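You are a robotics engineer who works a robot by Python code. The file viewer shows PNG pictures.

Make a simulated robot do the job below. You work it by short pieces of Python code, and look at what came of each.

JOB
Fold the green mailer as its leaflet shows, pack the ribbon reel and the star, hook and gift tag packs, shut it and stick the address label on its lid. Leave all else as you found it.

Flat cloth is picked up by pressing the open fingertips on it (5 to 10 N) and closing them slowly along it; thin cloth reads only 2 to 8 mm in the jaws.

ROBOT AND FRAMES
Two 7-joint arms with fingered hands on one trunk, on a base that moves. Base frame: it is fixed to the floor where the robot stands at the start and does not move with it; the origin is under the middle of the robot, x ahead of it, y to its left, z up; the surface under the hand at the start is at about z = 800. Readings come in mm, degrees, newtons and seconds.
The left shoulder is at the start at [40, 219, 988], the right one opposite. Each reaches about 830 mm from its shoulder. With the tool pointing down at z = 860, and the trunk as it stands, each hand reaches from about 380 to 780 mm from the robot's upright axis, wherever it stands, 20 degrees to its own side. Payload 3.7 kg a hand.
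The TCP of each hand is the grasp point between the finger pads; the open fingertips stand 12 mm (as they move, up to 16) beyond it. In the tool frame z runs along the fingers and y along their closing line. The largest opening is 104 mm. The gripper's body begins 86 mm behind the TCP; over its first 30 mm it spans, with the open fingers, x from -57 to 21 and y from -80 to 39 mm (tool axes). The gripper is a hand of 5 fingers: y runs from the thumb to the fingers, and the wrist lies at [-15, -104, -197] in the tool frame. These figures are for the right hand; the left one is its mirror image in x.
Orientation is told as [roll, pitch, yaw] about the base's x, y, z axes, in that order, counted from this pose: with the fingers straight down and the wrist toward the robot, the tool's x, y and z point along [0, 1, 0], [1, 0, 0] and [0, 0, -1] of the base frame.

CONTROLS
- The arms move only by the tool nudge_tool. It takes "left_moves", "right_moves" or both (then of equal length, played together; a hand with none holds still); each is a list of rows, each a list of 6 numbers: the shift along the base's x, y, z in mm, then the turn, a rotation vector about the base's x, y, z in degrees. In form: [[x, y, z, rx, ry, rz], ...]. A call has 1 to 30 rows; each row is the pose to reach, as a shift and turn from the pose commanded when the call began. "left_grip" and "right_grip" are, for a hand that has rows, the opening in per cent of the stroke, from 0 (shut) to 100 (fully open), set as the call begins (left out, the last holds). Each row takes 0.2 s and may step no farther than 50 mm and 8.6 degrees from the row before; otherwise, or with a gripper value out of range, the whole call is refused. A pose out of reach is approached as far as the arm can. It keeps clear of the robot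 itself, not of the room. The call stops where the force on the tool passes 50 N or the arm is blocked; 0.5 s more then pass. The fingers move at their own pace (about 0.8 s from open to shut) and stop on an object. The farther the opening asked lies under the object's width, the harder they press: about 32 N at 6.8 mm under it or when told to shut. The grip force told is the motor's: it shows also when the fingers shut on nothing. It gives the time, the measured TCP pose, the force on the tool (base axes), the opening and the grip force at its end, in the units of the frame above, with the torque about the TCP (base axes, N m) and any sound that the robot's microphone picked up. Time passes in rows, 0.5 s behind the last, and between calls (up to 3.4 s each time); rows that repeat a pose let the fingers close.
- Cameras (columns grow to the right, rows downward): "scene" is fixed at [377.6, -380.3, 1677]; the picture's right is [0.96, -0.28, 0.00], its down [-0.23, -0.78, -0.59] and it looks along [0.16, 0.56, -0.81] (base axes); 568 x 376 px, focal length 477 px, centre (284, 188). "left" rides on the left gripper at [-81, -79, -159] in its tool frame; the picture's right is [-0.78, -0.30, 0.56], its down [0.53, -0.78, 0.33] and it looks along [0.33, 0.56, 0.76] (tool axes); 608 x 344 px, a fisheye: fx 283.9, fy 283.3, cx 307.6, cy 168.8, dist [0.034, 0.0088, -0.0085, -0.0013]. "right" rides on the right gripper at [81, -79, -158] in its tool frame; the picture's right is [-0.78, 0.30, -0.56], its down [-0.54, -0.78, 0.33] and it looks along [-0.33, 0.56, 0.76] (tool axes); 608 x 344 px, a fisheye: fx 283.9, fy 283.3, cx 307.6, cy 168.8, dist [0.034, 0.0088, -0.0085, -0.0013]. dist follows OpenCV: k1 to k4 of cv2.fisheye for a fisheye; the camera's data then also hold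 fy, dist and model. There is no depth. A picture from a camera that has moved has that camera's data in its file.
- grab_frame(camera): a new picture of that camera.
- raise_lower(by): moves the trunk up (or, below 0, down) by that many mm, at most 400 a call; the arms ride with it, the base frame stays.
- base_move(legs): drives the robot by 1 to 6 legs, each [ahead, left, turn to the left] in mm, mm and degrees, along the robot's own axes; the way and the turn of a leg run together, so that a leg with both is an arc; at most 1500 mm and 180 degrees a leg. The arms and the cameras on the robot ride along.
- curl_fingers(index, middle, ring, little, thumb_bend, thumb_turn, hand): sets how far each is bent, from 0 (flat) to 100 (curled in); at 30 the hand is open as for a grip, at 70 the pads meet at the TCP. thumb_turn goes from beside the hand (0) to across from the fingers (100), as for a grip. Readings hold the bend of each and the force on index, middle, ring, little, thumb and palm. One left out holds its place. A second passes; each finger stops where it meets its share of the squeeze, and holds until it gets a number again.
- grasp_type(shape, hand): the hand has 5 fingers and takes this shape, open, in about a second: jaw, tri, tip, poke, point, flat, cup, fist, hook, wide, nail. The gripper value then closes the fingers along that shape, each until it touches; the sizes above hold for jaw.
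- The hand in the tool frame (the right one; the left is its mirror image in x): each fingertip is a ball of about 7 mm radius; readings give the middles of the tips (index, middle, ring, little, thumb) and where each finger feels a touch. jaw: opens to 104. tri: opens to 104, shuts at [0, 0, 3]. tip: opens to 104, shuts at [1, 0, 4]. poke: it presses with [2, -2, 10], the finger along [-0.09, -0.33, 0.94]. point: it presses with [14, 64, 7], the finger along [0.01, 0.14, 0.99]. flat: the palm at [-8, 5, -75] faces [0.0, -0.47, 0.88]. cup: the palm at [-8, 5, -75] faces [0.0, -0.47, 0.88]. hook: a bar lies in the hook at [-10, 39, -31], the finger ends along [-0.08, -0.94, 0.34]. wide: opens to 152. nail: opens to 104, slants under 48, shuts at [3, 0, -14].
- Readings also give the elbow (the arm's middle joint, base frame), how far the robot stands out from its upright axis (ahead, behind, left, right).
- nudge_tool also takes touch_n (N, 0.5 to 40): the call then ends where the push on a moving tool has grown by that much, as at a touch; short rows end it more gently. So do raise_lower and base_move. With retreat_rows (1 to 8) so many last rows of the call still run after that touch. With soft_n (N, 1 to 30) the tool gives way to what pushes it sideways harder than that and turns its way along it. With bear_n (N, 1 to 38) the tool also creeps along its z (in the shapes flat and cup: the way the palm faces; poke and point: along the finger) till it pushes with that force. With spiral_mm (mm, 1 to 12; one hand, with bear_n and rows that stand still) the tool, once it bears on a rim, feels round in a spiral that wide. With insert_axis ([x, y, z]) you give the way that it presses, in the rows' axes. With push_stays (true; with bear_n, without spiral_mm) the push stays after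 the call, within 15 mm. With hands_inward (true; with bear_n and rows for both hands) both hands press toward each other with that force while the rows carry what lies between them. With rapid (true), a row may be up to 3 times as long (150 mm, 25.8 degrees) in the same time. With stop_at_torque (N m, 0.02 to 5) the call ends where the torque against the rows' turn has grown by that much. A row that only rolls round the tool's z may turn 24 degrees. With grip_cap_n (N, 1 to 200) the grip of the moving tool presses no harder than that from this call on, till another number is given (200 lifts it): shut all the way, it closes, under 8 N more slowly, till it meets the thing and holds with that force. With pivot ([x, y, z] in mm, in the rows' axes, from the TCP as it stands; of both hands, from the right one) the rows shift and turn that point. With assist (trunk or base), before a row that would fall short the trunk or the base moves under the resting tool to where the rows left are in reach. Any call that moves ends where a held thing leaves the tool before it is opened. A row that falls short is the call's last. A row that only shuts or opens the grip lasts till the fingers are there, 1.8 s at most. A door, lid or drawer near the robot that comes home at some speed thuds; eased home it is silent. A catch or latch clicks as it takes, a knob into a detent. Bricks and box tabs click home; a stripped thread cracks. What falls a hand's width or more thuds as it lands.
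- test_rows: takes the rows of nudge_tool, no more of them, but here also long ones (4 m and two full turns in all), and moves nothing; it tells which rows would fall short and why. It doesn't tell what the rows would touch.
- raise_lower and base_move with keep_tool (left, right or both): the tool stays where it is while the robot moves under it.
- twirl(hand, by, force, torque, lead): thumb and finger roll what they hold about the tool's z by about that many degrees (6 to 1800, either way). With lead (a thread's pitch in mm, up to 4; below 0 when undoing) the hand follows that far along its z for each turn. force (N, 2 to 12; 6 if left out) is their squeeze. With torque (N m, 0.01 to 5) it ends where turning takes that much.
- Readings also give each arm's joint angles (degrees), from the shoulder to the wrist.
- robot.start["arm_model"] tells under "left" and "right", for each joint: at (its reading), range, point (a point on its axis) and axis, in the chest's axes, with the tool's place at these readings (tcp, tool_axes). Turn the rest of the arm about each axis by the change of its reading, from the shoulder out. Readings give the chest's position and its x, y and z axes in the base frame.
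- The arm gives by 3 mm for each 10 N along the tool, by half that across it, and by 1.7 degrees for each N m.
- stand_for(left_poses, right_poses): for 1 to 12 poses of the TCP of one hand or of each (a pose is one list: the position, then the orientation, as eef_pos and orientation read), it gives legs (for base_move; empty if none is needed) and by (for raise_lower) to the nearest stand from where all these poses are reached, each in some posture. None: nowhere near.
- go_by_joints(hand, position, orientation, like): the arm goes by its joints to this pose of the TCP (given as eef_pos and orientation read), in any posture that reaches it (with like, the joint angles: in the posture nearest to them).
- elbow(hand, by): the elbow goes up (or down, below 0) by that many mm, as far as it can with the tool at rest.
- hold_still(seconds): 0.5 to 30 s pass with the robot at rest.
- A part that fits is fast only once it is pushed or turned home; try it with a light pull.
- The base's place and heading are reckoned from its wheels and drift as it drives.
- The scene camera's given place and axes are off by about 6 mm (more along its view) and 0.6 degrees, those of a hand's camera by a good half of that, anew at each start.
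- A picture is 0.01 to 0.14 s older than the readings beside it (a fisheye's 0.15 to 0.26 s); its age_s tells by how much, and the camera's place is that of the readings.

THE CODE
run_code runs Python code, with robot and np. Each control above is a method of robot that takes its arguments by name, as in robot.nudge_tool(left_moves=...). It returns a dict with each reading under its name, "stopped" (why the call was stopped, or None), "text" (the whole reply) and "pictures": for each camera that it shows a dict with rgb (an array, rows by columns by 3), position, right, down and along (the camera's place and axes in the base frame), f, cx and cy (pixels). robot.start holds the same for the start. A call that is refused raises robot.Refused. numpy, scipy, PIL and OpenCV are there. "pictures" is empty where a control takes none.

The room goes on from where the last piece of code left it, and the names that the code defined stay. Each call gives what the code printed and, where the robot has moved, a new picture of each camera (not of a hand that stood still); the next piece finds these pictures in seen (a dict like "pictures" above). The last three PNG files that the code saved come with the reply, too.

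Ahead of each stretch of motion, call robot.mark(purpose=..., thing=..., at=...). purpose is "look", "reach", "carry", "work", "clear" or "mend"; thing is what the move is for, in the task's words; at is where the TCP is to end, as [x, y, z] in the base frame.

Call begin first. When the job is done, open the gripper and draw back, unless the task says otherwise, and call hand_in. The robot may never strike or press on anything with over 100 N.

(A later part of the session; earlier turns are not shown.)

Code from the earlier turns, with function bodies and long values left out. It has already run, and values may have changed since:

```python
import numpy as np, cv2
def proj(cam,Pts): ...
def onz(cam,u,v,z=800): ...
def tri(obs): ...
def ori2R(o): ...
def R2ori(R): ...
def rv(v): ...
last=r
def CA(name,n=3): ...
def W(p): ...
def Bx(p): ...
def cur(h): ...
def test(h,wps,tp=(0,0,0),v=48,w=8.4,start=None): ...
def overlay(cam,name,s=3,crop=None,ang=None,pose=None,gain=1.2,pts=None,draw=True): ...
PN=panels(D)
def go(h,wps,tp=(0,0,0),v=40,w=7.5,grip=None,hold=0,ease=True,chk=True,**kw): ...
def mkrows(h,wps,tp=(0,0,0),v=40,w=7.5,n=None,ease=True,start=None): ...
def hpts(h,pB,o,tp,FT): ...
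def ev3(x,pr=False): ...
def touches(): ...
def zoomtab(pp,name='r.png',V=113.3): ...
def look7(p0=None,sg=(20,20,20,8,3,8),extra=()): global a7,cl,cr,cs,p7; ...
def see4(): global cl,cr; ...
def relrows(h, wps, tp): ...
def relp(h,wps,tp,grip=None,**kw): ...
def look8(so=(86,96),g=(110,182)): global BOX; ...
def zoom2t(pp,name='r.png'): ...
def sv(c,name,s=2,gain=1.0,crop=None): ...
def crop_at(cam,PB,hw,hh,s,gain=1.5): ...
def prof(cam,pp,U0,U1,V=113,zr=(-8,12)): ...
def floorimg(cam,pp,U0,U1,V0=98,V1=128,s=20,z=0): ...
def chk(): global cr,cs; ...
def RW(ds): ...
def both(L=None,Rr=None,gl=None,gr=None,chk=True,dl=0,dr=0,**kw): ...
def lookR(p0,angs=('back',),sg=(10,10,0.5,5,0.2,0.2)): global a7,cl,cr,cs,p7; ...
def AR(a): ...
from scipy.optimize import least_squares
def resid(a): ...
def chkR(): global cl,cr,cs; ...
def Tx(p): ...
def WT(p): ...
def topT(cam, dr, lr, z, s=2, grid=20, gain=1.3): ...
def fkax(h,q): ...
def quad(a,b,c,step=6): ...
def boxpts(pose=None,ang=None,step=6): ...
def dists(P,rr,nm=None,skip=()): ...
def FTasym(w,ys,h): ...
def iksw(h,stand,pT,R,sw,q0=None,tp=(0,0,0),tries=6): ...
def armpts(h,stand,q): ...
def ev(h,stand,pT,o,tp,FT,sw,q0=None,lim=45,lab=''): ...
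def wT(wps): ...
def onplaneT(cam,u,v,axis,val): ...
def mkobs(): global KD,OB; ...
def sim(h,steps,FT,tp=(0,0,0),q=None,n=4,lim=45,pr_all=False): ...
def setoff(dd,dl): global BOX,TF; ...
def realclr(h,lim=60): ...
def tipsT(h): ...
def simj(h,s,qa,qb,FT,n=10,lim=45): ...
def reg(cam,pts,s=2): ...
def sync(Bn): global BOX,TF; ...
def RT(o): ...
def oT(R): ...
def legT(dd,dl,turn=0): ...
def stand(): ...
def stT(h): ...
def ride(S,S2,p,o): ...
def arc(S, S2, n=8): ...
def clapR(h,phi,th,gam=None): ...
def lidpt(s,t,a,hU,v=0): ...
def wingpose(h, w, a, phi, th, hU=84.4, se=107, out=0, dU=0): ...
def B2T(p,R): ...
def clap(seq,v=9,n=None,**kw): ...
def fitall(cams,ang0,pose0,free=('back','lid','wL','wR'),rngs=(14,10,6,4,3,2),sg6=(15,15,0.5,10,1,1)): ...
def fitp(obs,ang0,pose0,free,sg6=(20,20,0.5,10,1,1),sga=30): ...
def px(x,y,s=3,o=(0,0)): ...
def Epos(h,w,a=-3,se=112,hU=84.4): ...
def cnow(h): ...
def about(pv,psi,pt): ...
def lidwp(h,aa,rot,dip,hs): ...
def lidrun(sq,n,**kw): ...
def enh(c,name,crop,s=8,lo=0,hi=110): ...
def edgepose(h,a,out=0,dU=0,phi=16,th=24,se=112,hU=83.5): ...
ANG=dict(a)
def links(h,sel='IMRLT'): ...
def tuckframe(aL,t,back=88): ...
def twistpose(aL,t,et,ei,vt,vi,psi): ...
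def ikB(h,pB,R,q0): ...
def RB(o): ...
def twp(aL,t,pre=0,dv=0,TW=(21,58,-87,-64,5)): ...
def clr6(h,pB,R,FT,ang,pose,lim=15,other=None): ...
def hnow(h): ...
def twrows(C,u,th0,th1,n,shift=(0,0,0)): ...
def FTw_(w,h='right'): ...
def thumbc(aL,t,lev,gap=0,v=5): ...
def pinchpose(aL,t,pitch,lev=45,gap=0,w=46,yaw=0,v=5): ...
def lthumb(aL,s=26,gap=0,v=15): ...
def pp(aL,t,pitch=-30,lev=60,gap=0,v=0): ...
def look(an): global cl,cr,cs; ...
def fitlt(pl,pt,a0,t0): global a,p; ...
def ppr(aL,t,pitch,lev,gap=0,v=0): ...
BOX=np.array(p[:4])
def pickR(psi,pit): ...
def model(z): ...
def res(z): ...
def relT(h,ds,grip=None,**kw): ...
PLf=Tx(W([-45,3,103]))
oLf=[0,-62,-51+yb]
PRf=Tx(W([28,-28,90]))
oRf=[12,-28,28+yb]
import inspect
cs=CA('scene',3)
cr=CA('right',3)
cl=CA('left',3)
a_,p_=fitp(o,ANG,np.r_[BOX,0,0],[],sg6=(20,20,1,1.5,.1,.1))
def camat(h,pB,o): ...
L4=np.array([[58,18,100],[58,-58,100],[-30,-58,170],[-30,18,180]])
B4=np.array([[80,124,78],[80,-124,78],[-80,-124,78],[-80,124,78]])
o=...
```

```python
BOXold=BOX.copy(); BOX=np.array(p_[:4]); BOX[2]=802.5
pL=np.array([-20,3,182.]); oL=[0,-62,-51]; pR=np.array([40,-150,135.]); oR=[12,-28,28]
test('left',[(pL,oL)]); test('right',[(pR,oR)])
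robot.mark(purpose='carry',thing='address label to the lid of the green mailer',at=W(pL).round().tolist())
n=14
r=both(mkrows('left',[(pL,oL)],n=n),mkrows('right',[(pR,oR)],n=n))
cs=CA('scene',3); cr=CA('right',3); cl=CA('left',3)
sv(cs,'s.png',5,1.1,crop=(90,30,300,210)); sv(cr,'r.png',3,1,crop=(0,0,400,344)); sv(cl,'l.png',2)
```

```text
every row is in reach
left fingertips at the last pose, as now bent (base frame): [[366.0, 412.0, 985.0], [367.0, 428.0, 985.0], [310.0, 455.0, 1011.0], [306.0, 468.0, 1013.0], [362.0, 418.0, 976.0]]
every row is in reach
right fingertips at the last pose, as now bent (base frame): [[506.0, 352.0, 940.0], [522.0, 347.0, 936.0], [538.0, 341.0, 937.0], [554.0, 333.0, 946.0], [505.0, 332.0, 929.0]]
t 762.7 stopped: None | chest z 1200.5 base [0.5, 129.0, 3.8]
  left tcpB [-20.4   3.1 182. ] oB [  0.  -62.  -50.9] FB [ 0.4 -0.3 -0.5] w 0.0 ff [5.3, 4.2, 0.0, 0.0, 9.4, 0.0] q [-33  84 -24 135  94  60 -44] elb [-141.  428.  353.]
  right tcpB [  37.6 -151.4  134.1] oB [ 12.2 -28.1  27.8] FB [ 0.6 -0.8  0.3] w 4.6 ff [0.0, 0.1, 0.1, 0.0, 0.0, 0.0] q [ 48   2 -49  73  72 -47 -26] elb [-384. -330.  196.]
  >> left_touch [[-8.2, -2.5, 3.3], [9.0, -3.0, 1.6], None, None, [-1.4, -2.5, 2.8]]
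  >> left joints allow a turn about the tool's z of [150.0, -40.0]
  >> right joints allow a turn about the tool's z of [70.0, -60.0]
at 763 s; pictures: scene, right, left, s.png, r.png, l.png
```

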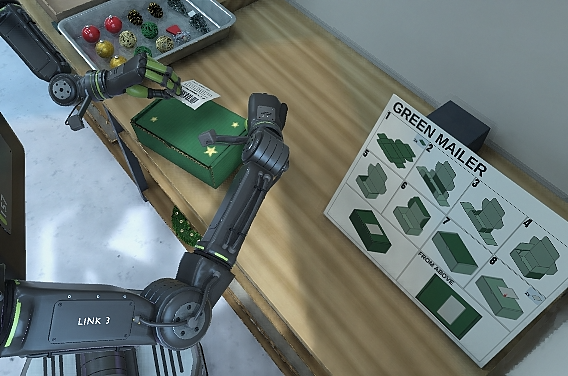

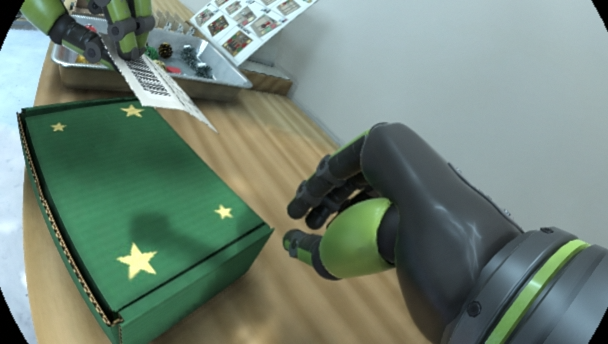

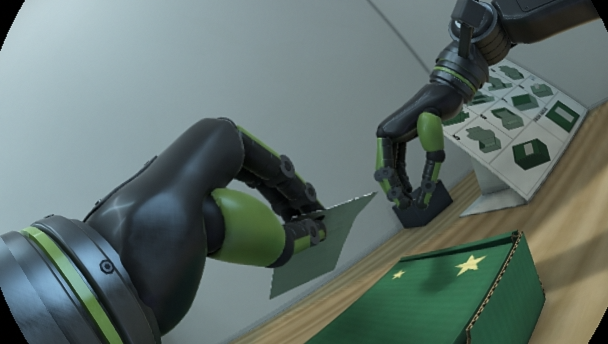

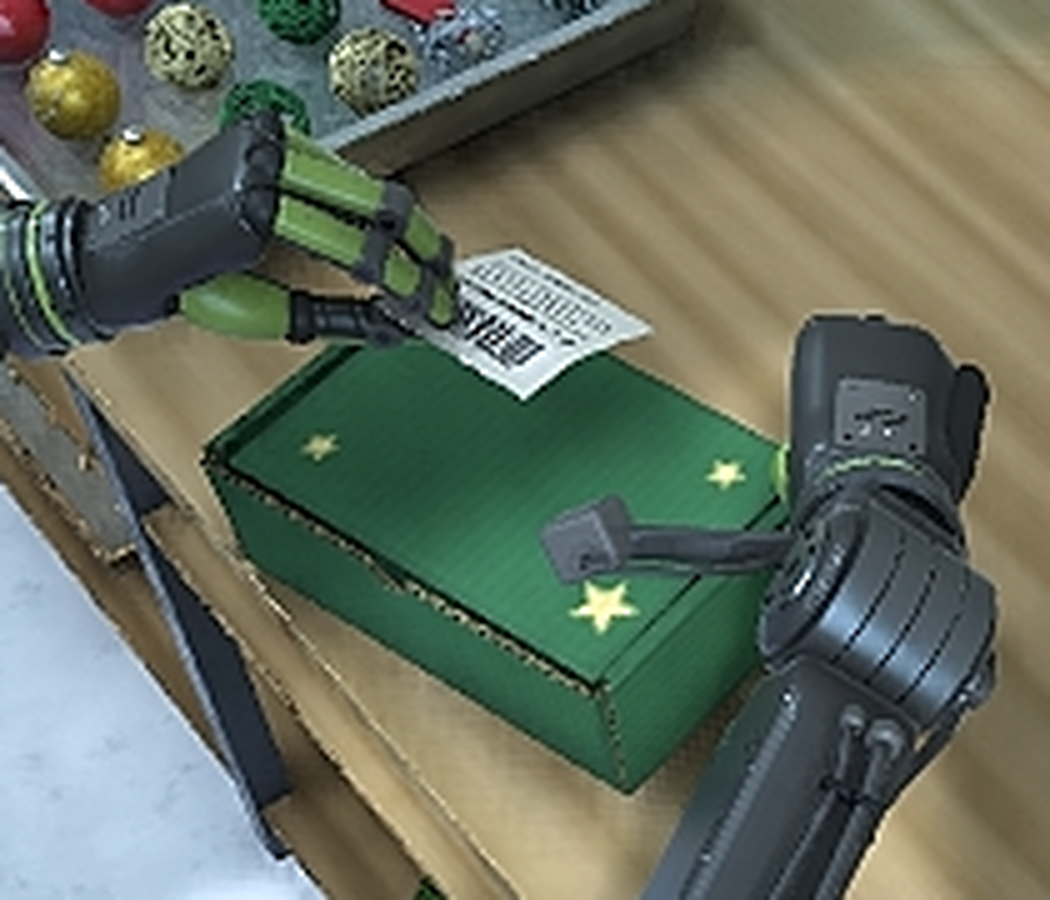

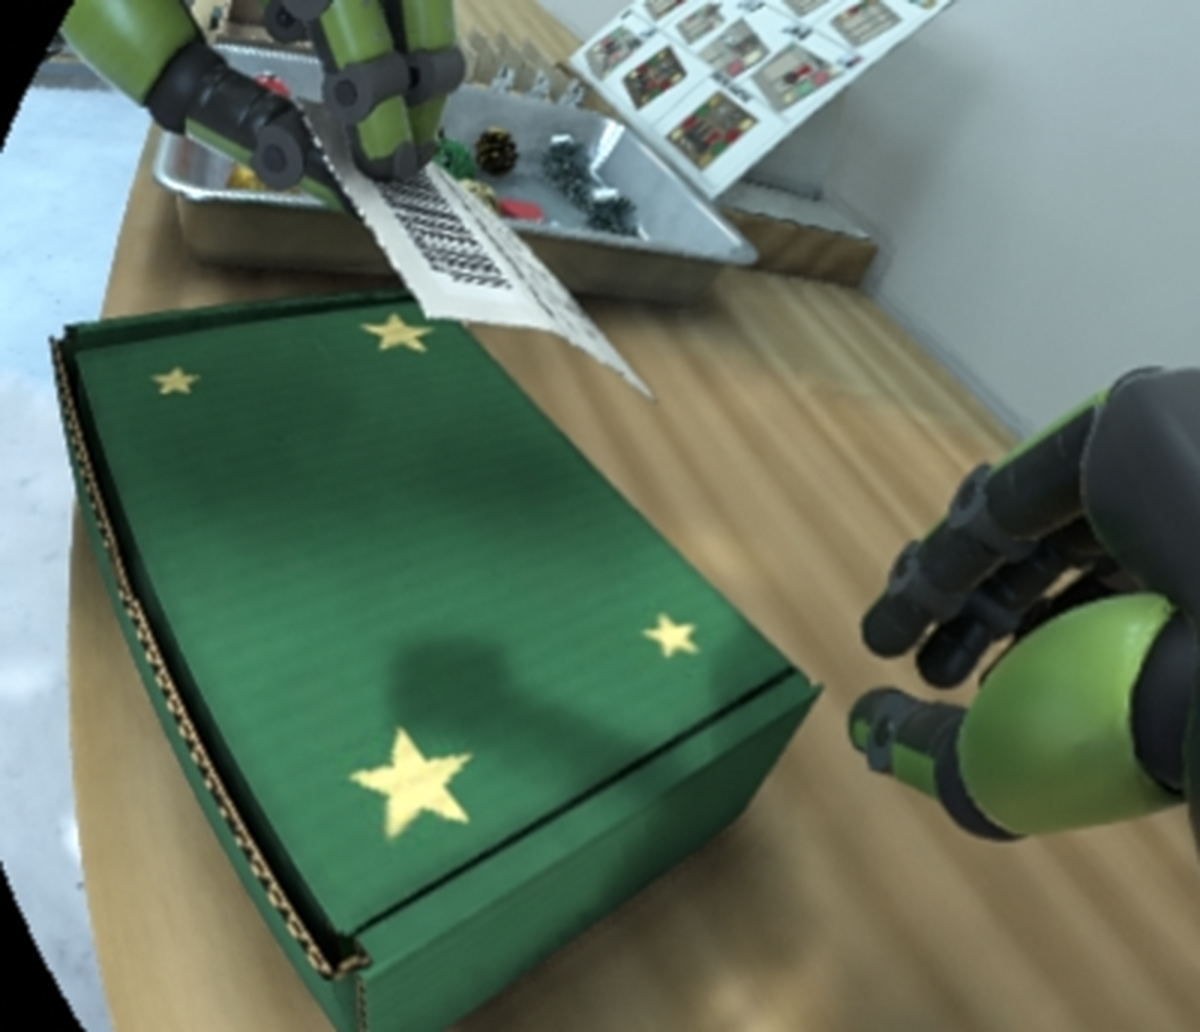

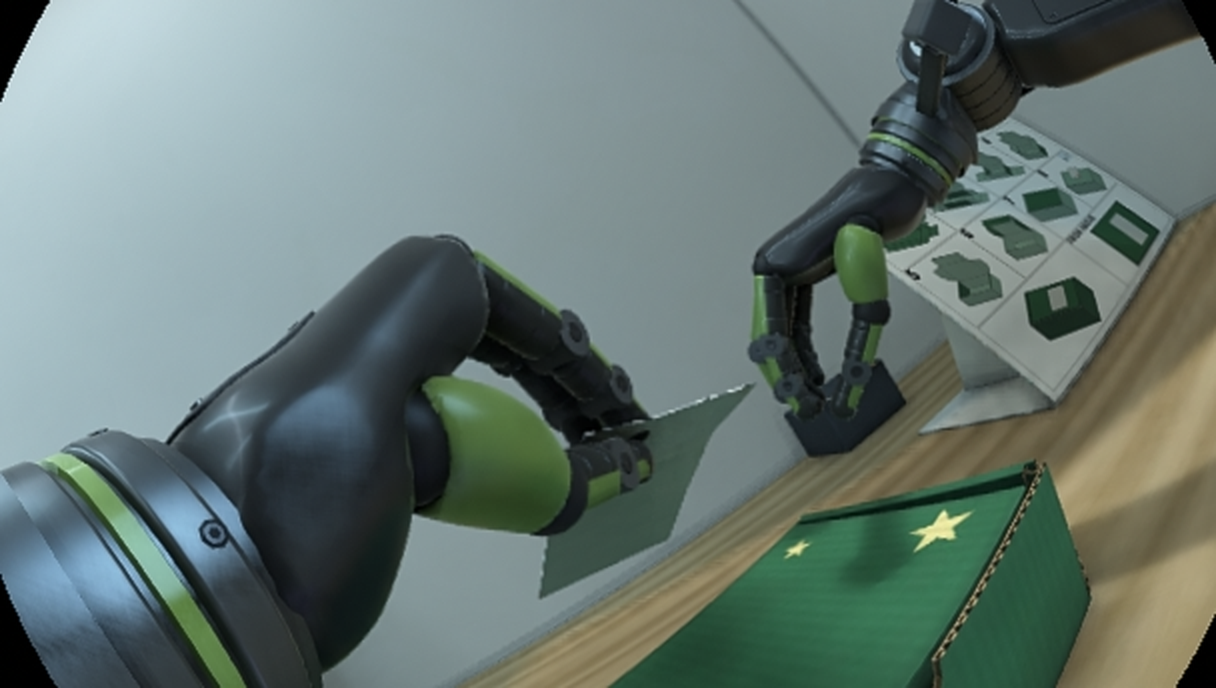

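```python
pr=lambda x,y:px(x,y,3); pl=lambda x,y:px(x,y,2); ps=lambda x,y:px(x,y,5,(90,30))
OB={'NL':{'r':pr(297,102),'l':pl(583,434)},
'NR':{'r':pr(428,320),'l':pl(757,382),'s':ps(524,399)},
'FR':{'r':pr(654,400),'l':pl(668,538),'s':ps(655,329)},
'FL':{'l':pl(540,599),'s':ps(520,249)},
'sFL':{'r':pr(176,381),'s':ps(320,446)},
'sBR':{'r':pr(671,635),'l':pl(796,549),'s':ps(726,473)},
'sFR':{'r':pr(411,783),'l':pl(940,529),'s':ps(603,607)},
'cFR':{'r':pr(365,958),'l':pl(1042,463),'s':ps(607,688)},
'cBR':{'r':pr(822,687),'l':pl(803,515)},
'cFL':{'r':pr(66,327),'s':ps(208,447)},
'bFR':{'l':pl(1090,597),'s':ps(627,795)}}
def mod(c,z):
    d=dict(c); R=rv(z[3:]); d['position']=c['position']+z[:3]
    for k in('right','down','along'): d[k]=R@c[k]
    return d
def ba(OB,cams):
    nm=list(OB); cn=list(cams); X0=np.array([tri([(cams[k],*v) for k,v in OB[n].items()])[0] for n in nm])
    sg=np.concatenate([[15,15,15,1.5,1.5,1.5] if k=='s' else [2.5,2.5,2.5,.4,.4,.4] for k in cn]); m=len(sg)
    def res(z):
        cc={k:mod(cams[k],z[6*i:6*i+6]) for i,k in enumerate(cn)}; X=z[m:].reshape(-1,3)
        return np.concatenate([z[:m]/sg]+[(proj(cc[k],X[i])-np.array(v))/0.6 for i,n in enumerate(nm) for k,v in OB[n].items()])
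    s=least_squares(res,np.r_[np.zeros(m),X0.ravel()],loss='soft_l1'); X=s.x[m:].reshape(-1,3)
    print('cam',s.x[:m].reshape(-1,6).round(1),'rms',np.sqrt(np.mean(s.fun[m:]**2)).round(2))
    for i,n in enumerate(nm): print(n,Bx(X[i]).round(1))
    return dict(zip(nm,X)),{k:s.x[6*i:6*i+6] for i,k in enumerate(cn)}
XL,DC=ba(OB,{'r':cr,'l':cl,'s':cs})
for a,b in[('NL','NR'),('NR','FR'),('FL','FR'),('NL','FL')]: print(a,b,np.linalg.norm(XL[a]-XL[b]).round(1))
c2=mod(cr,DC['r'])
for n,uv,z in[('sBL',pr(397,333),882),('sFL',pr(176,381),878),('cFL',pr(66,327),882),('bBR',pr(750,812),800)]: print(n,Bx(onz(c2,*uv,z)).round(1))
overlay(cr,'r.png',3,crop=(0,0,400,344))
sv(cs,'s2.png',5,1.2,crop=(380,230,560,376))
```

```text
cam [[-0.2 -1.1  0.3  0.1 -0.1 -0.1]
 [ 0.1  0.7 -0.4 -0.   0.2  0.1]
 [ 4.8 15.3  4.3 -0.  -0.6  1.7]] rms 1.22
NL [-39.2  19.7 188.2]
NR [-33.2 -54.4 170.6]
FR [ 67.2 -34.8 121.7]
FL [ 61.5  38.5 135.2]
sFL [-47.5  76.1  74.8]
sBR [ 48.9 -87.   74.8]
sFR [-44.3 -91.3  71.6]
cFR [ -79.1 -123.8   74.8]
cBR [  79.8 -127.    74.1]
cFL [-81.  113.1  79.3]
bFR [ -78.9 -124.4   -3.6]
NL NR 76.4
NR FR 113.4
FL FR 74.8
NL FL 115.3
sBL [41.7 80.1 79.5]
sFL [-47.8  75.1  75.5]
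cFL [-81.1 112.6  79.5]
bBR [  83.6 -128.4   -2.5]
at 763 s; pictures: r.png, s2.png
```

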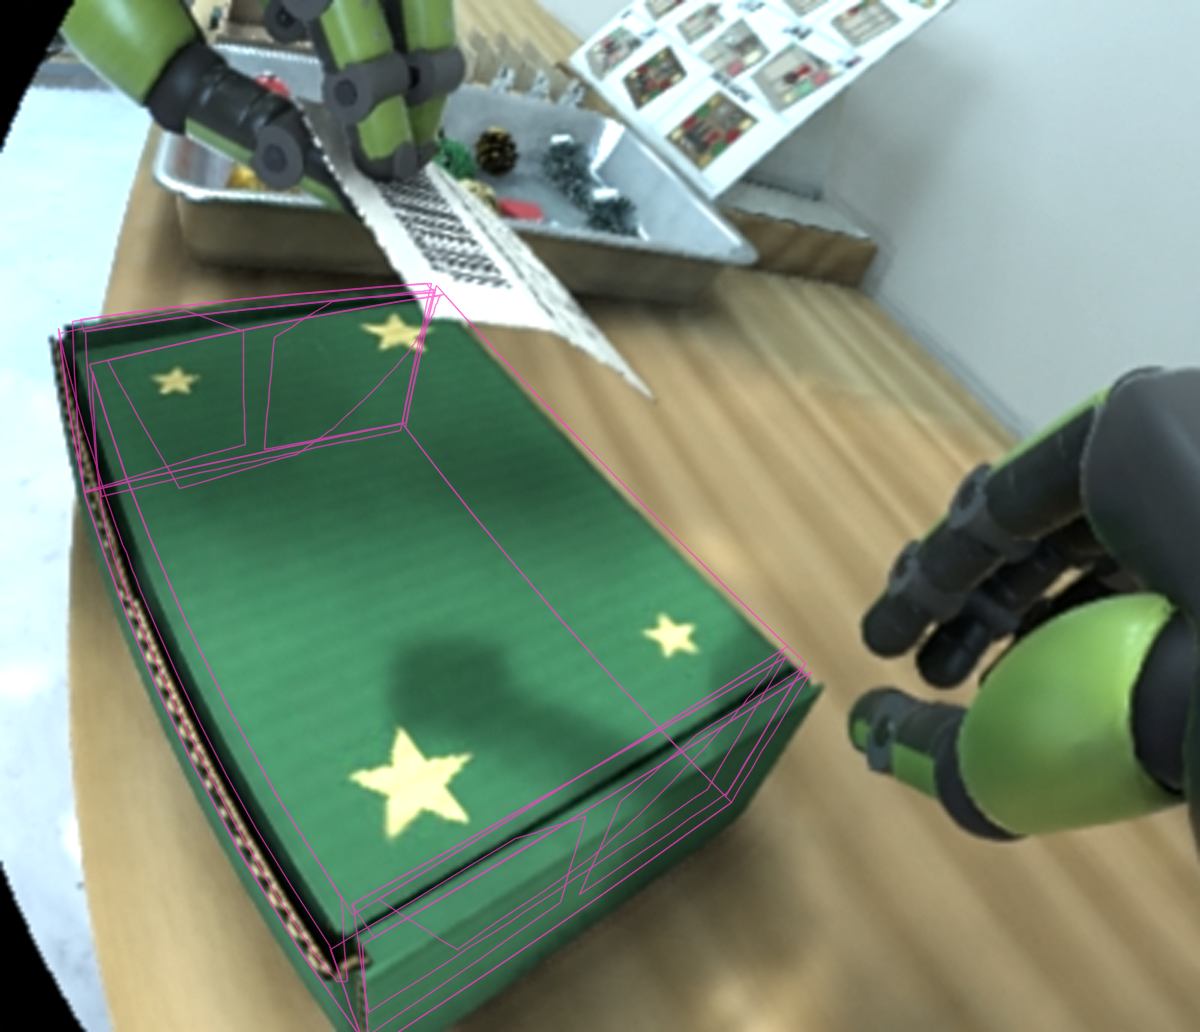

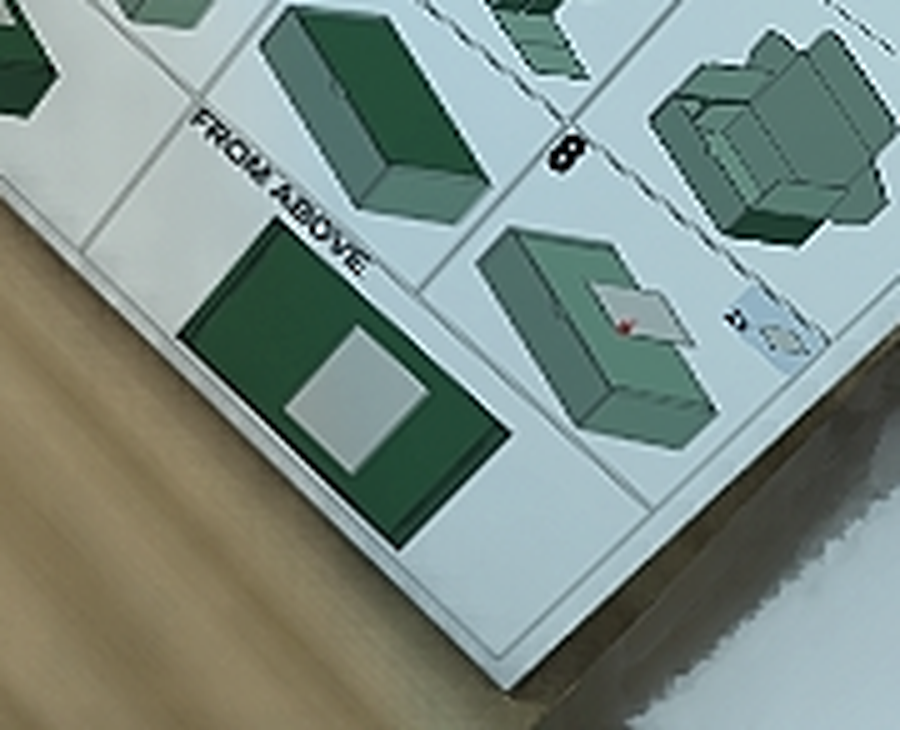

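```python
H=cv2.getPerspectiveTransform(np.float32([(278,218),(511,433),(399,548),(178,336)]),np.float32([(80.8,123.8),(80.8,-123.8),(-80.8,-123.8),(-80.8,123.8)]))
q=cv2.perspectiveTransform(np.float32([[(358,325),(429,392),(352,474),(286,409)]]),H)[0]; print(q.round(1),q.mean(0))
BOX[:3]=W([-0.5,-5,0]); 
XB={k:Bx(v) for k,v in XL.items()}; p0,R0=cur('left'); p0B=Bx(p0); R0B=rv([0,0,-BOX[3]])@R0
rel_={k:XB[k]-p0B for k in('NL','NR','FR','FL')}
FTl=np.array(last['left_fingertips'])
pose6=np.r_[BOX,0,0]; A2=dict(ANG,lid=92.5)
for rx,ry,rz in[(0,0,-7.5),(-10.5,0,-4.5),(-10.5,6,-4.5),(-6,0,-6),(-6,4,-6)]:
    D=rv([0,ry,0])@rv([rx,0,0])@rv([0,0,rz]); R=D@R0B
    print((rx,ry,rz),'oB',R2ori(R).round(1),{k:(D@v).round().tolist() for k,v in rel_.items()})
    for z in(105,100,96):
        print('  ',z,clr6('left',np.array([-38,-2,z]),R,FTl,A2,pose6,lim=12))
```

```text
[[ 56.4  19.1]
 [ 55.6 -57.1]
 [-58.9 -57. ]
 [-57.4  17.1]] [ -1.1 -19.5]
(0, 0, -7.5) oB [  0.  -62.  -58.4] {'NL': [-16.0, 19.0, 6.0], 'NR': [-20.0, -55.0, -11.0], 'FR': [82.0, -49.0, -60.0], 'FL': [86.0, 24.0, -47.0]}
   105 {}
   100 {'lid': (7, 'T2', [284, 16])}
   96 {'front': (10, 'wrist', [-199, 125]), 'lid': (3, 'T2', [284, 16]), 'tuck': (11, 'T1', [281, 40]), 'soL': (12, 'wrist', [-99, 240]), 'ssL': (11, 'wrist', [-99, 194])}
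(-10.5, 0, -4.5) oB [-17.4 -69.8 -39.4] {'NL': [-17.0, 19.0, 3.0], 'NR': [-17.0, -57.0, -1.0], 'FR': [84.0, -55.0, -51.0], 'FL': [84.0, 20.0, -51.0]}
   105 {'front': (-1, 'wrist', [-185, 124]), 'lid': (8, 'T1', [301, 38]), 'soL': (4, 'wrist', [-105, 226]), 'ssL': (4, 'wrist', [-105, 195]), 'siL': (8, 'wrist', [-105, 177])}
   100 {'front': (-5, 'wrist', [-180, 124]), 'lid': (3, 'T1', [301, 38]), 'tuck': (7, 'T1', [285, 38]), 'soL': (1, 'wrist', [-105, 221]), 'ssL': (1, 'wrist', [-105, 195]), 'siL': (5, 'wrist', [-105, 182])}
   96 {'front': (-8, 'wrist', [-176, 124]), 'lid': (-1, 'T1', [301, 38]), 'tuck': (3, 'T1', [289, 38]), 'wL': (12, 'wrist', [338, 83]), 'soL': (-2, 'wrist', [-105, 217]), 'ssL': (-1, 'wrist', [-105, 195]), 'siL': (3, 'wrist', [-105, 186])}
(-10.5, 6, -4.5) oB [-26.5 -64.9 -31.1] {'NL': [-17.0, 19.0, 5.0], 'NR': [-17.0, -57.0, 1.0], 'FR': [79.0, -55.0, -60.0], 'FL': [79.0, 20.0, -60.0]}
   105 {'front': (5, 'wrist', [-192, 124]), 'lid': (11, 'T2', [286, 14]), 'soL': (9, 'wrist', [-105, 233]), 'ssL': (9, 'wrist', [-105, 195])}
   100 {'front': (1, 'wrist', [-187, 124]), 'lid': (6, 'T2', [286, 14]), 'tuck': (10, 'T1', [282, 38]), 'soL': (5, 'wrist', [-105, 228]), 'ssL': (5, 'wrist', [-105, 195]), 'siL': (9, 'wrist', [-105, 175])}
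   96 {'front': (-3, 'wrist', [-183, 124]), 'lid': (2, 'T2', [286, 14]), 'tuck': (6, 'T1', [286, 38]), 'soL': (2, 'wrist', [-105, 224]), 'ssL': (3, 'wrist', [-105, 195]), 'siL': (6, 'wrist', [-105, 179])}
(-6, 0, -6) oB [ -8.3 -66.8 -49.4] {'NL': [-17.0, 19.0, 4.0], 'NR': [-19.0, -57.0, -6.0], 'FR': [83.0, -53.0, -55.0], 'FL': [85.0, 22.0, -49.0]}
   105 {'front': (7, 'wrist', [-195, 126]), 'lid': (11, 'T2', [285, 15]), 'soL': (10, 'wrist', [-102, 236]), 'ssL': (9, 'wrist', [-102, 194])}
   100 {'front': (2, 'wrist', [-190, 126]), 'lid': (6, 'T2', [285, 15]), 'tuck': (10, 'T1', [282, 39]), 'soL': (6, 'wrist', [-102, 231]), 'ssL': (5, 'wrist', [-102, 194]), 'siL': (9, 'wrist', [-102, 173])}
   96 {'front': (-1, 'wrist', [-186, 126]), 'lid': (2, 'T2', [285, 15]), 'tuck': (7, 'T1', [286, 39]), 'soL': (2, 'wrist', [-102, 227]), 'ssL': (2, 'wrist', [-102, 194]), 'siL': (7, 'wrist', [-102, 177])}
(-6, 4, -6) oB [-15.3 -64.  -43.1] {'NL': [-17.0, 19.0, 5.0], 'NR': [-19.0, -57.0, -4.0], 'FR': [79.0, -53.0, -61.0], 'FL': [81.0, 22.0, -55.0]}
   105 {'front': (10, 'wrist', [-199, 126]), 'lid': (12, 'T2', [285, 15])}
   100 {'front': (6, 'wrist', [-194, 126]), 'lid': (7, 'T2', [285, 15]), 'soL': (9, 'wrist', [-101, 236]), 'ssL': (8, 'wrist', [-101, 194])}
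   96 {'front': (2, 'wrist', [-190, 126]), 'lid': (3, 'T2', [285, 15]), 'tuck': (8, 'T1', [284, 39]), 'soL': (5, 'wrist', [-101, 232]), 'ssL': (5, 'wrist', [-101, 194]), 'siL': (9, 'wrist', [-101, 172])}
at 763 s; pictures: none, as the robot has not moved
```

```python
D=rv([0,8,0])@rv([-8.5,0,0])@rv([0,0,-5.2]); RL=D@R0B
fm=D@(rel_['FL']+rel_['FR'])/2; print(fm.round(1),R2ori(RL).round(1),{k:(D@v).round().tolist() for k,v in rel_.items()})
p1=np.array([57,-19,86.])-fm; pf=np.array([-38,p1[1],104]); print(p1)
print(clr6('left',pf,RL,FTl,A2,pose6,lim=15))
test('left',[(p1,RL),(pf,RL)])
```

```text
[ 76.3 -16.8 -62.8] [-25.1 -62.3 -33.3] {'NL': [-17.0, 19.0, 6.0], 'NR': [-18.0, -57.0, -0.0], 'FR': [76.0, -54.0, -64.0], 'FL': [77.0, 21.0, -62.0]}
[-19.3  -2.2 148.8]
{'front': (9, 'wrist', [-197, 125]), 'lid': (11, 'T2', [286, 14]), 'soL': (12, 'wrist', [-102, 239]), 'ssL': (11, 'wrist', [-102, 195])}
every row is in reach
left fingertips at the last pose, as now bent (base frame): [[358.0, 393.0, 908.0], [361.0, 408.0, 906.0], [306.0, 444.0, 925.0], [304.0, 458.0, 924.0], [356.0, 397.0, 898.0]]
at 763 s; pictures: scene
```

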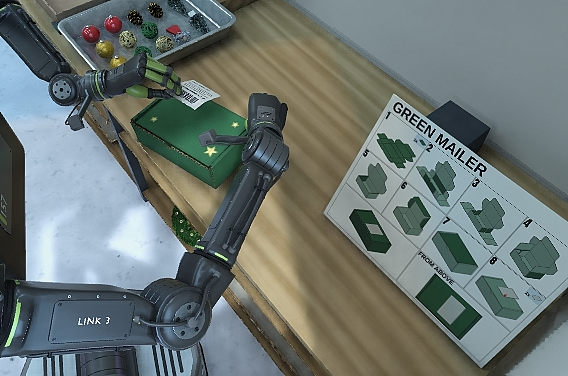

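```python
robot.mark(purpose='carry',thing='address label onto the lid',at=W(p1).round().tolist())
r=go('left',[(p1,RL)],v=10,w=3.5)
cs=CA('scene',3); cr=CA('right',3); cl=CA('left',3)
TG=W(np.array([[57,19,76.5],[57,-57,76.5],[-58,-57,73],[-58,19,73]]))
overlay(mod(cs,DC['s']),'s.png',6,crop=(110,60,260,200),pts=TG,draw=False)
overlay(mod(cr,DC['r']),'r.png',4,crop=(0,20,300,280),pts=TG,draw=False,gain=1)
overlay(mod(cl,DC['l']),'l.png',4,crop=(230,140,560,344),pts=TG,draw=False,gain=1.3)
```

```text
t 764.8 stopped: None | chest z 1200.1 base [0.5, 129.0, 3.8]
  left tcpB [-18.7  -2.3 149. ] oB [-24.7 -62.3 -33.4] FB [ 0.7 -0.1 -0.5] w 0.0 ff [5.7, 4.3, 0.1, 0.0, 9.5, 0.0] q [-27  72 -27 125  81  51 -25] elb [-167.  434.  298.]
  >> left_touch [[-8.3, -1.9, 3.1], [9.1, -2.9, 2.2], None, None, [-1.2, -2.3, 3.1]]
  >> left joints allow a turn about the tool's z of [200.0, -70.0]
at 765 s; pictures: scene, left, s.png, r.png, l.png
```

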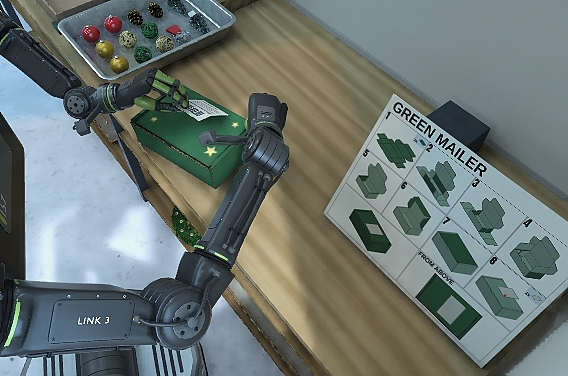

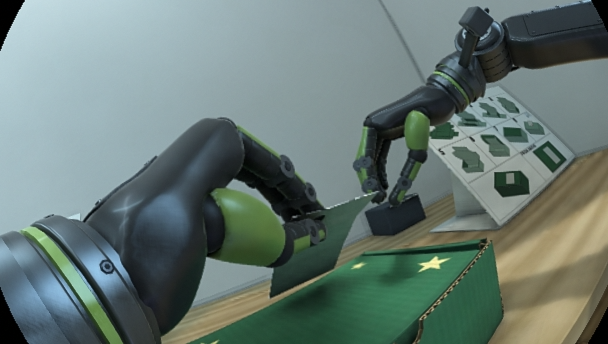

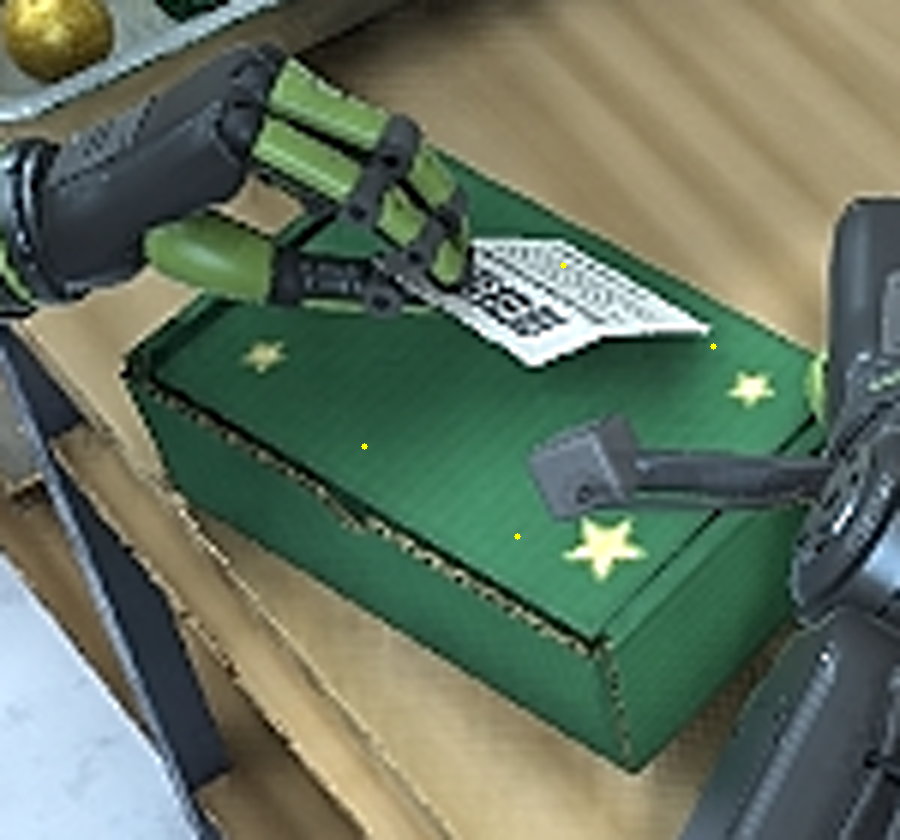

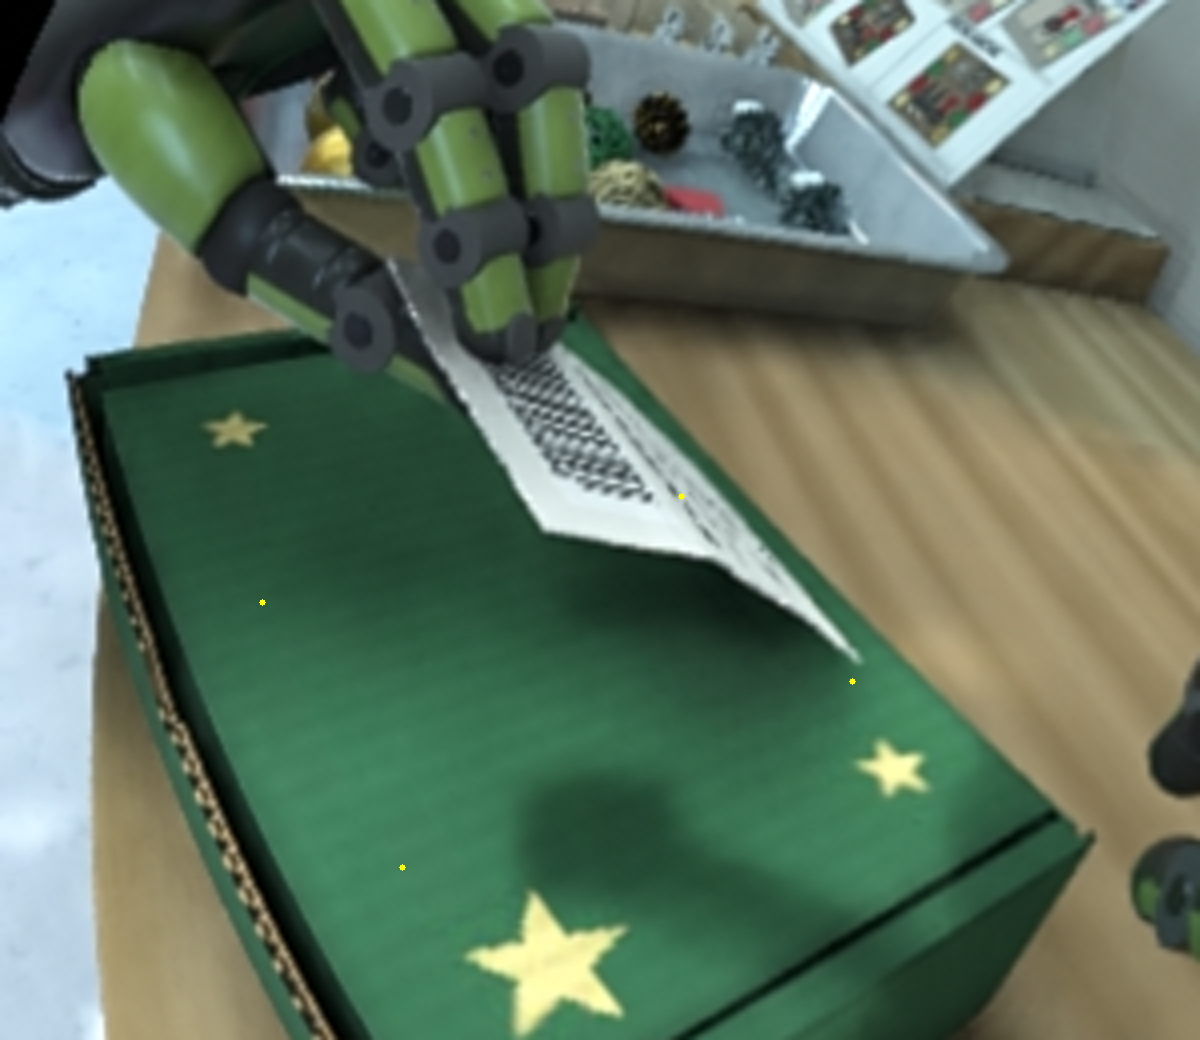

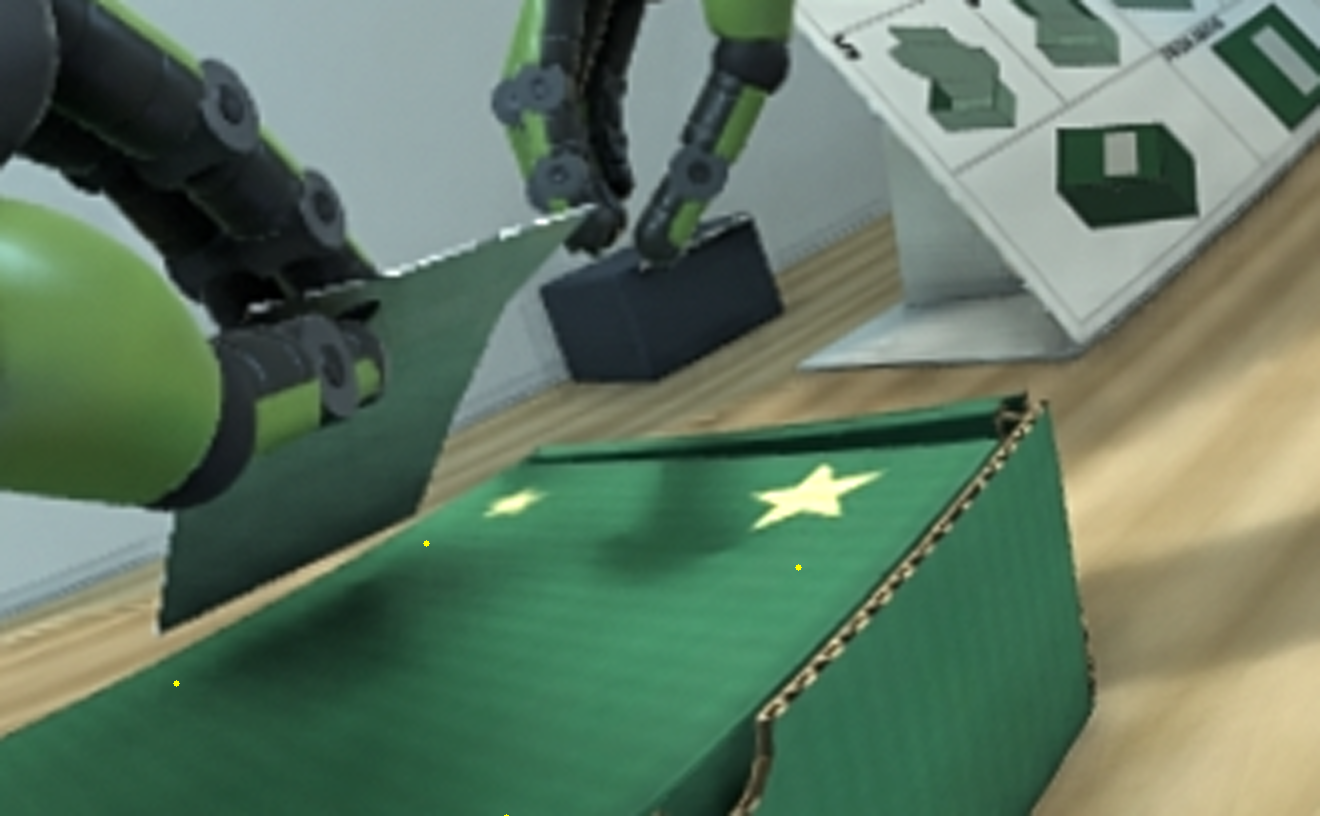

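```python
pr=lambda x,y:px(x,y,4,(0,20)); pl=lambda x,y:px(x,y,4,(230,140)); ps=lambda x,y:px(x,y,6,(110,60))
OB={'NL':{'r':pr(388,258),'l':pl(246,310)},
'NR':{'r':pr(545,531),'l':pl(598,205),'s':ps(534,368)},
'K1':{'r':pr(716,560),'l':pl(507,305),'s':ps(603,338)},
'FR':{'r':pr(864,666),'l':pl(417,513),'s':ps(713,333)},
'FL':{'l':pl(160,634),'s':ps(556,239)},
'sFL':{'r':pr(236,431),'s':ps(264,356)},
'sBR':{'r':pr(895,768),'l':pl(515,503),'s':ps(751,388)},
'sFR':{'r':pr(548,964),'l':pl(815,496),'s':ps(604,547)}}
XL,DC=ba(OB,{'r':cr,'l':cl,'s':cs})
```

```text
cam [[-0.1 -0.6  0.8  0.3  0.1 -0.1]
 [ 0.1  0.3 -0.9 -0.1  0.   0.1]
 [ 1.1 19.   4.7 -0.1 -0.3  1.1]] rms 0.38
NL [-36.   15.8 154.6]
NR [-37.9 -60.5 148.1]
K1 [ -1.9 -60.8 133.5]
FR [ 56.6 -58.2  84.9]
FL [55.7 18.  89.2]
sFL [-46.7  80.   77.2]
sBR [ 48.3 -82.2  76.6]
sFR [-44.2 -86.   73.7]
at 765 s; pictures: none, as the robot has not moved
```

```python
FTr=np.array(last['right_fingertips'])
pf=np.array([-34.5,-1.5,104.])
oth=hpts('left',pf,RL,(0,0,0),FTl)
for o in[(0,-5,0),(0,-5,15),(0,-5,28),(5,-15,20),(12,-28,28),(0,0,-15)]:
    R=ori2R(o); t=FTr@R.T
    pB=np.array([38,-25,77+7-t[:,2].min()])
    print(o,'tips',(t+pB).round().tolist(),clr6('right',pB,R,FTr,A2,pose6,lim=-50,other=oth))
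    test('right',[(pB+[0,0,25],o),(pB,o)])
```

```text
(0, -5, 0) tips [[49.0, -20.0, 86.0], [49.0, -36.0, 85.0], [49.0, -53.0, 89.0], [50.0, -68.0, 101.0], [27.0, -26.0, 84.0]] {'hand': (27, 'T1', 'M2')}
every row is in reach
right fingertips at the last pose, as now bent (base frame): [[434.0, 444.0, 888.0], [445.0, 431.0, 889.0], [456.0, 418.0, 893.0], [467.0, 407.0, 905.0], [422.0, 425.0, 888.0]]
(0, -5, 15) tips [[48.0, -17.0, 86.0], [51.0, -33.0, 85.0], [56.0, -49.0, 89.0], [61.0, -64.0, 101.0], [28.0, -29.0, 84.0]] {'hand': (33, 'T1', 'M2')}
every row is in reach
right fingertips at the last pose, as now bent (base frame): [[431.0, 444.0, 888.0], [445.0, 435.0, 889.0], [459.0, 425.0, 893.0], [472.0, 418.0, 905.0], [424.0, 423.0, 888.0]]
(0, -5, 28) tips [[46.0, -15.0, 86.0], [53.0, -30.0, 85.0], [61.0, -44.0, 89.0], [69.0, -57.0, 101.0], [29.0, -31.0, 84.0]] {'hand': (39, 'T1', 'M2')}
every row is in reach
right fingertips at the last pose, as now bent (base frame): [[428.0, 444.0, 888.0], [444.0, 438.0, 889.0], [460.0, 432.0, 893.0], [474.0, 428.0, 905.0], [427.0, 422.0, 888.0]]
(5, -15, 20) tips [[47.0, -16.0, 90.0], [52.0, -31.0, 88.0], [58.0, -47.0, 91.0], [63.0, -63.0, 101.0], [29.0, -29.0, 84.0]] {'hand': (36, 'T1', 'M3')}
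every row is in reach
right fingertips at the last pose, as now bent (base frame): [[429.0, 445.0, 893.0], [444.0, 437.0, 891.0], [459.0, 428.0, 894.0], [473.0, 420.0, 905.0], [425.0, 423.0, 888.0]]
(12, -28, 28) tips [[45.0, -15.0, 96.0], [54.0, -28.0, 91.0], [62.0, -43.0, 93.0], [68.0, -59.0, 101.0], [31.0, -29.0, 84.0]] {'hand': (41, 'T1', 'I3')}
every row is in reach
right fingertips at the last pose, as now bent (base frame): [[427.0, 444.0, 898.0], [443.0, 440.0, 895.0], [460.0, 434.0, 896.0], [475.0, 425.0, 904.0], [427.0, 425.0, 888.0]]
(0, 0, -15) tips [[50.0, -23.0, 85.0], [45.0, -39.0, 84.0], [42.0, -55.0, 88.0], [39.0, -70.0, 100.0], [27.0, -24.0, 85.0]] {'hand': (27, 'T1', 'M2')}
right hand would fall short: row 8 (row 8: joint 2 at its end (1 is at the shoulder); short by 16.0 mm and 2.0 degrees; no clear posture reaches the last pose from here; it does with the base 71.0 mm ahead and 71.0 to the left; it does with the tool turned by [5.0, 14.0, 0.0] degrees about the base axes; with assist the robot looks for a place from which the rows are in reach)
right fingertips at the last pose, as now bent (base frame): [[436.0, 442.0, 887.0], [443.0, 427.0, 888.0], [452.0, 412.0, 892.0], [460.0, 399.0, 904.0], [420.0, 427.0, 888.0]]
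at 765 s; pictures: scene
```

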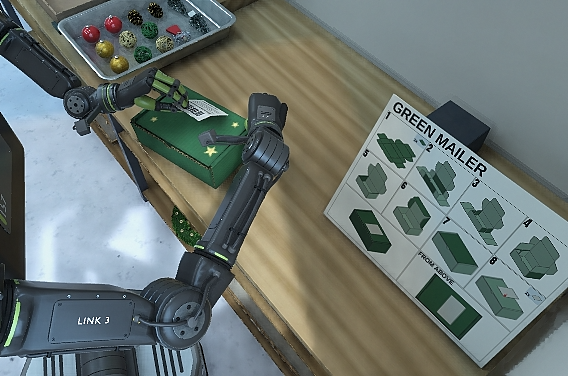

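```python
oP=[0,-4,26]
wl=[([-19,-1.5,139],RL),([-28.5,-1.5,125],RL),([-32.5,-1.5,114],RL),([-34.5,-1.5,104],RL)]
wr=[([40,-60,118],oP)]
robot.mark(purpose='carry',thing='address label onto the lid',at=W(pf).round().tolist())
n=10
r=both(mkrows('left',wl,n=n),mkrows('right',wr,n=n))
cs=CA('scene',3); cr=CA('right',3); cl=CA('left',3)
overlay(mod(cs,DC['s']),'s.png',6,crop=(110,60,260,200),pts=TG,draw=False)
overlay(mod(cr,DC['r']),'r.png',3,crop=(0,20,400,344),pts=TG,draw=False,gain=1)
overlay(mod(cl,DC['l']),'l.png',4,crop=(200,140,530,344),pts=TG,draw=False,gain=1.5)
```

```text
t 767.2 stopped: None | chest z 1199.6 base [0.5, 129.0, 3.8]
  left tcpB [-34.3  -1.6 103.3] oB [-25.  -62.1 -33.6] FB [-0.5  0.  -0.2] w 0.0 ff [5.7, 4.3, 0.0, 0.1, 10.1, 0.0] q [-25  65 -32 118  72  51 -21] elb [-190.  428.  263.]
  right tcpB [ 40.7 -59.3 118.2] oB [-0.1 -3.9 26. ] FB [ 0.9  0.1 -0.3] w 4.6 ff [0.0, 0.0, 0.1, 0.0, 0.0, 0.0] q [ 66 -11 -75  68  52 -58  13] elb [-304. -286.  280.]
  >> left_touch [[-8.4, -1.7, 2.9], [8.9, -4.1, 0.8], None, None, [-1.1, -2.3, 3.2]]
  >> left joints allow a turn about the tool's z of [210.0, -100.0]
  >> right joints allow a turn about the tool's z of [50.0, -40.0]
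at 767 s; pictures: scene, right, left, s.png, r.png, l.png
```

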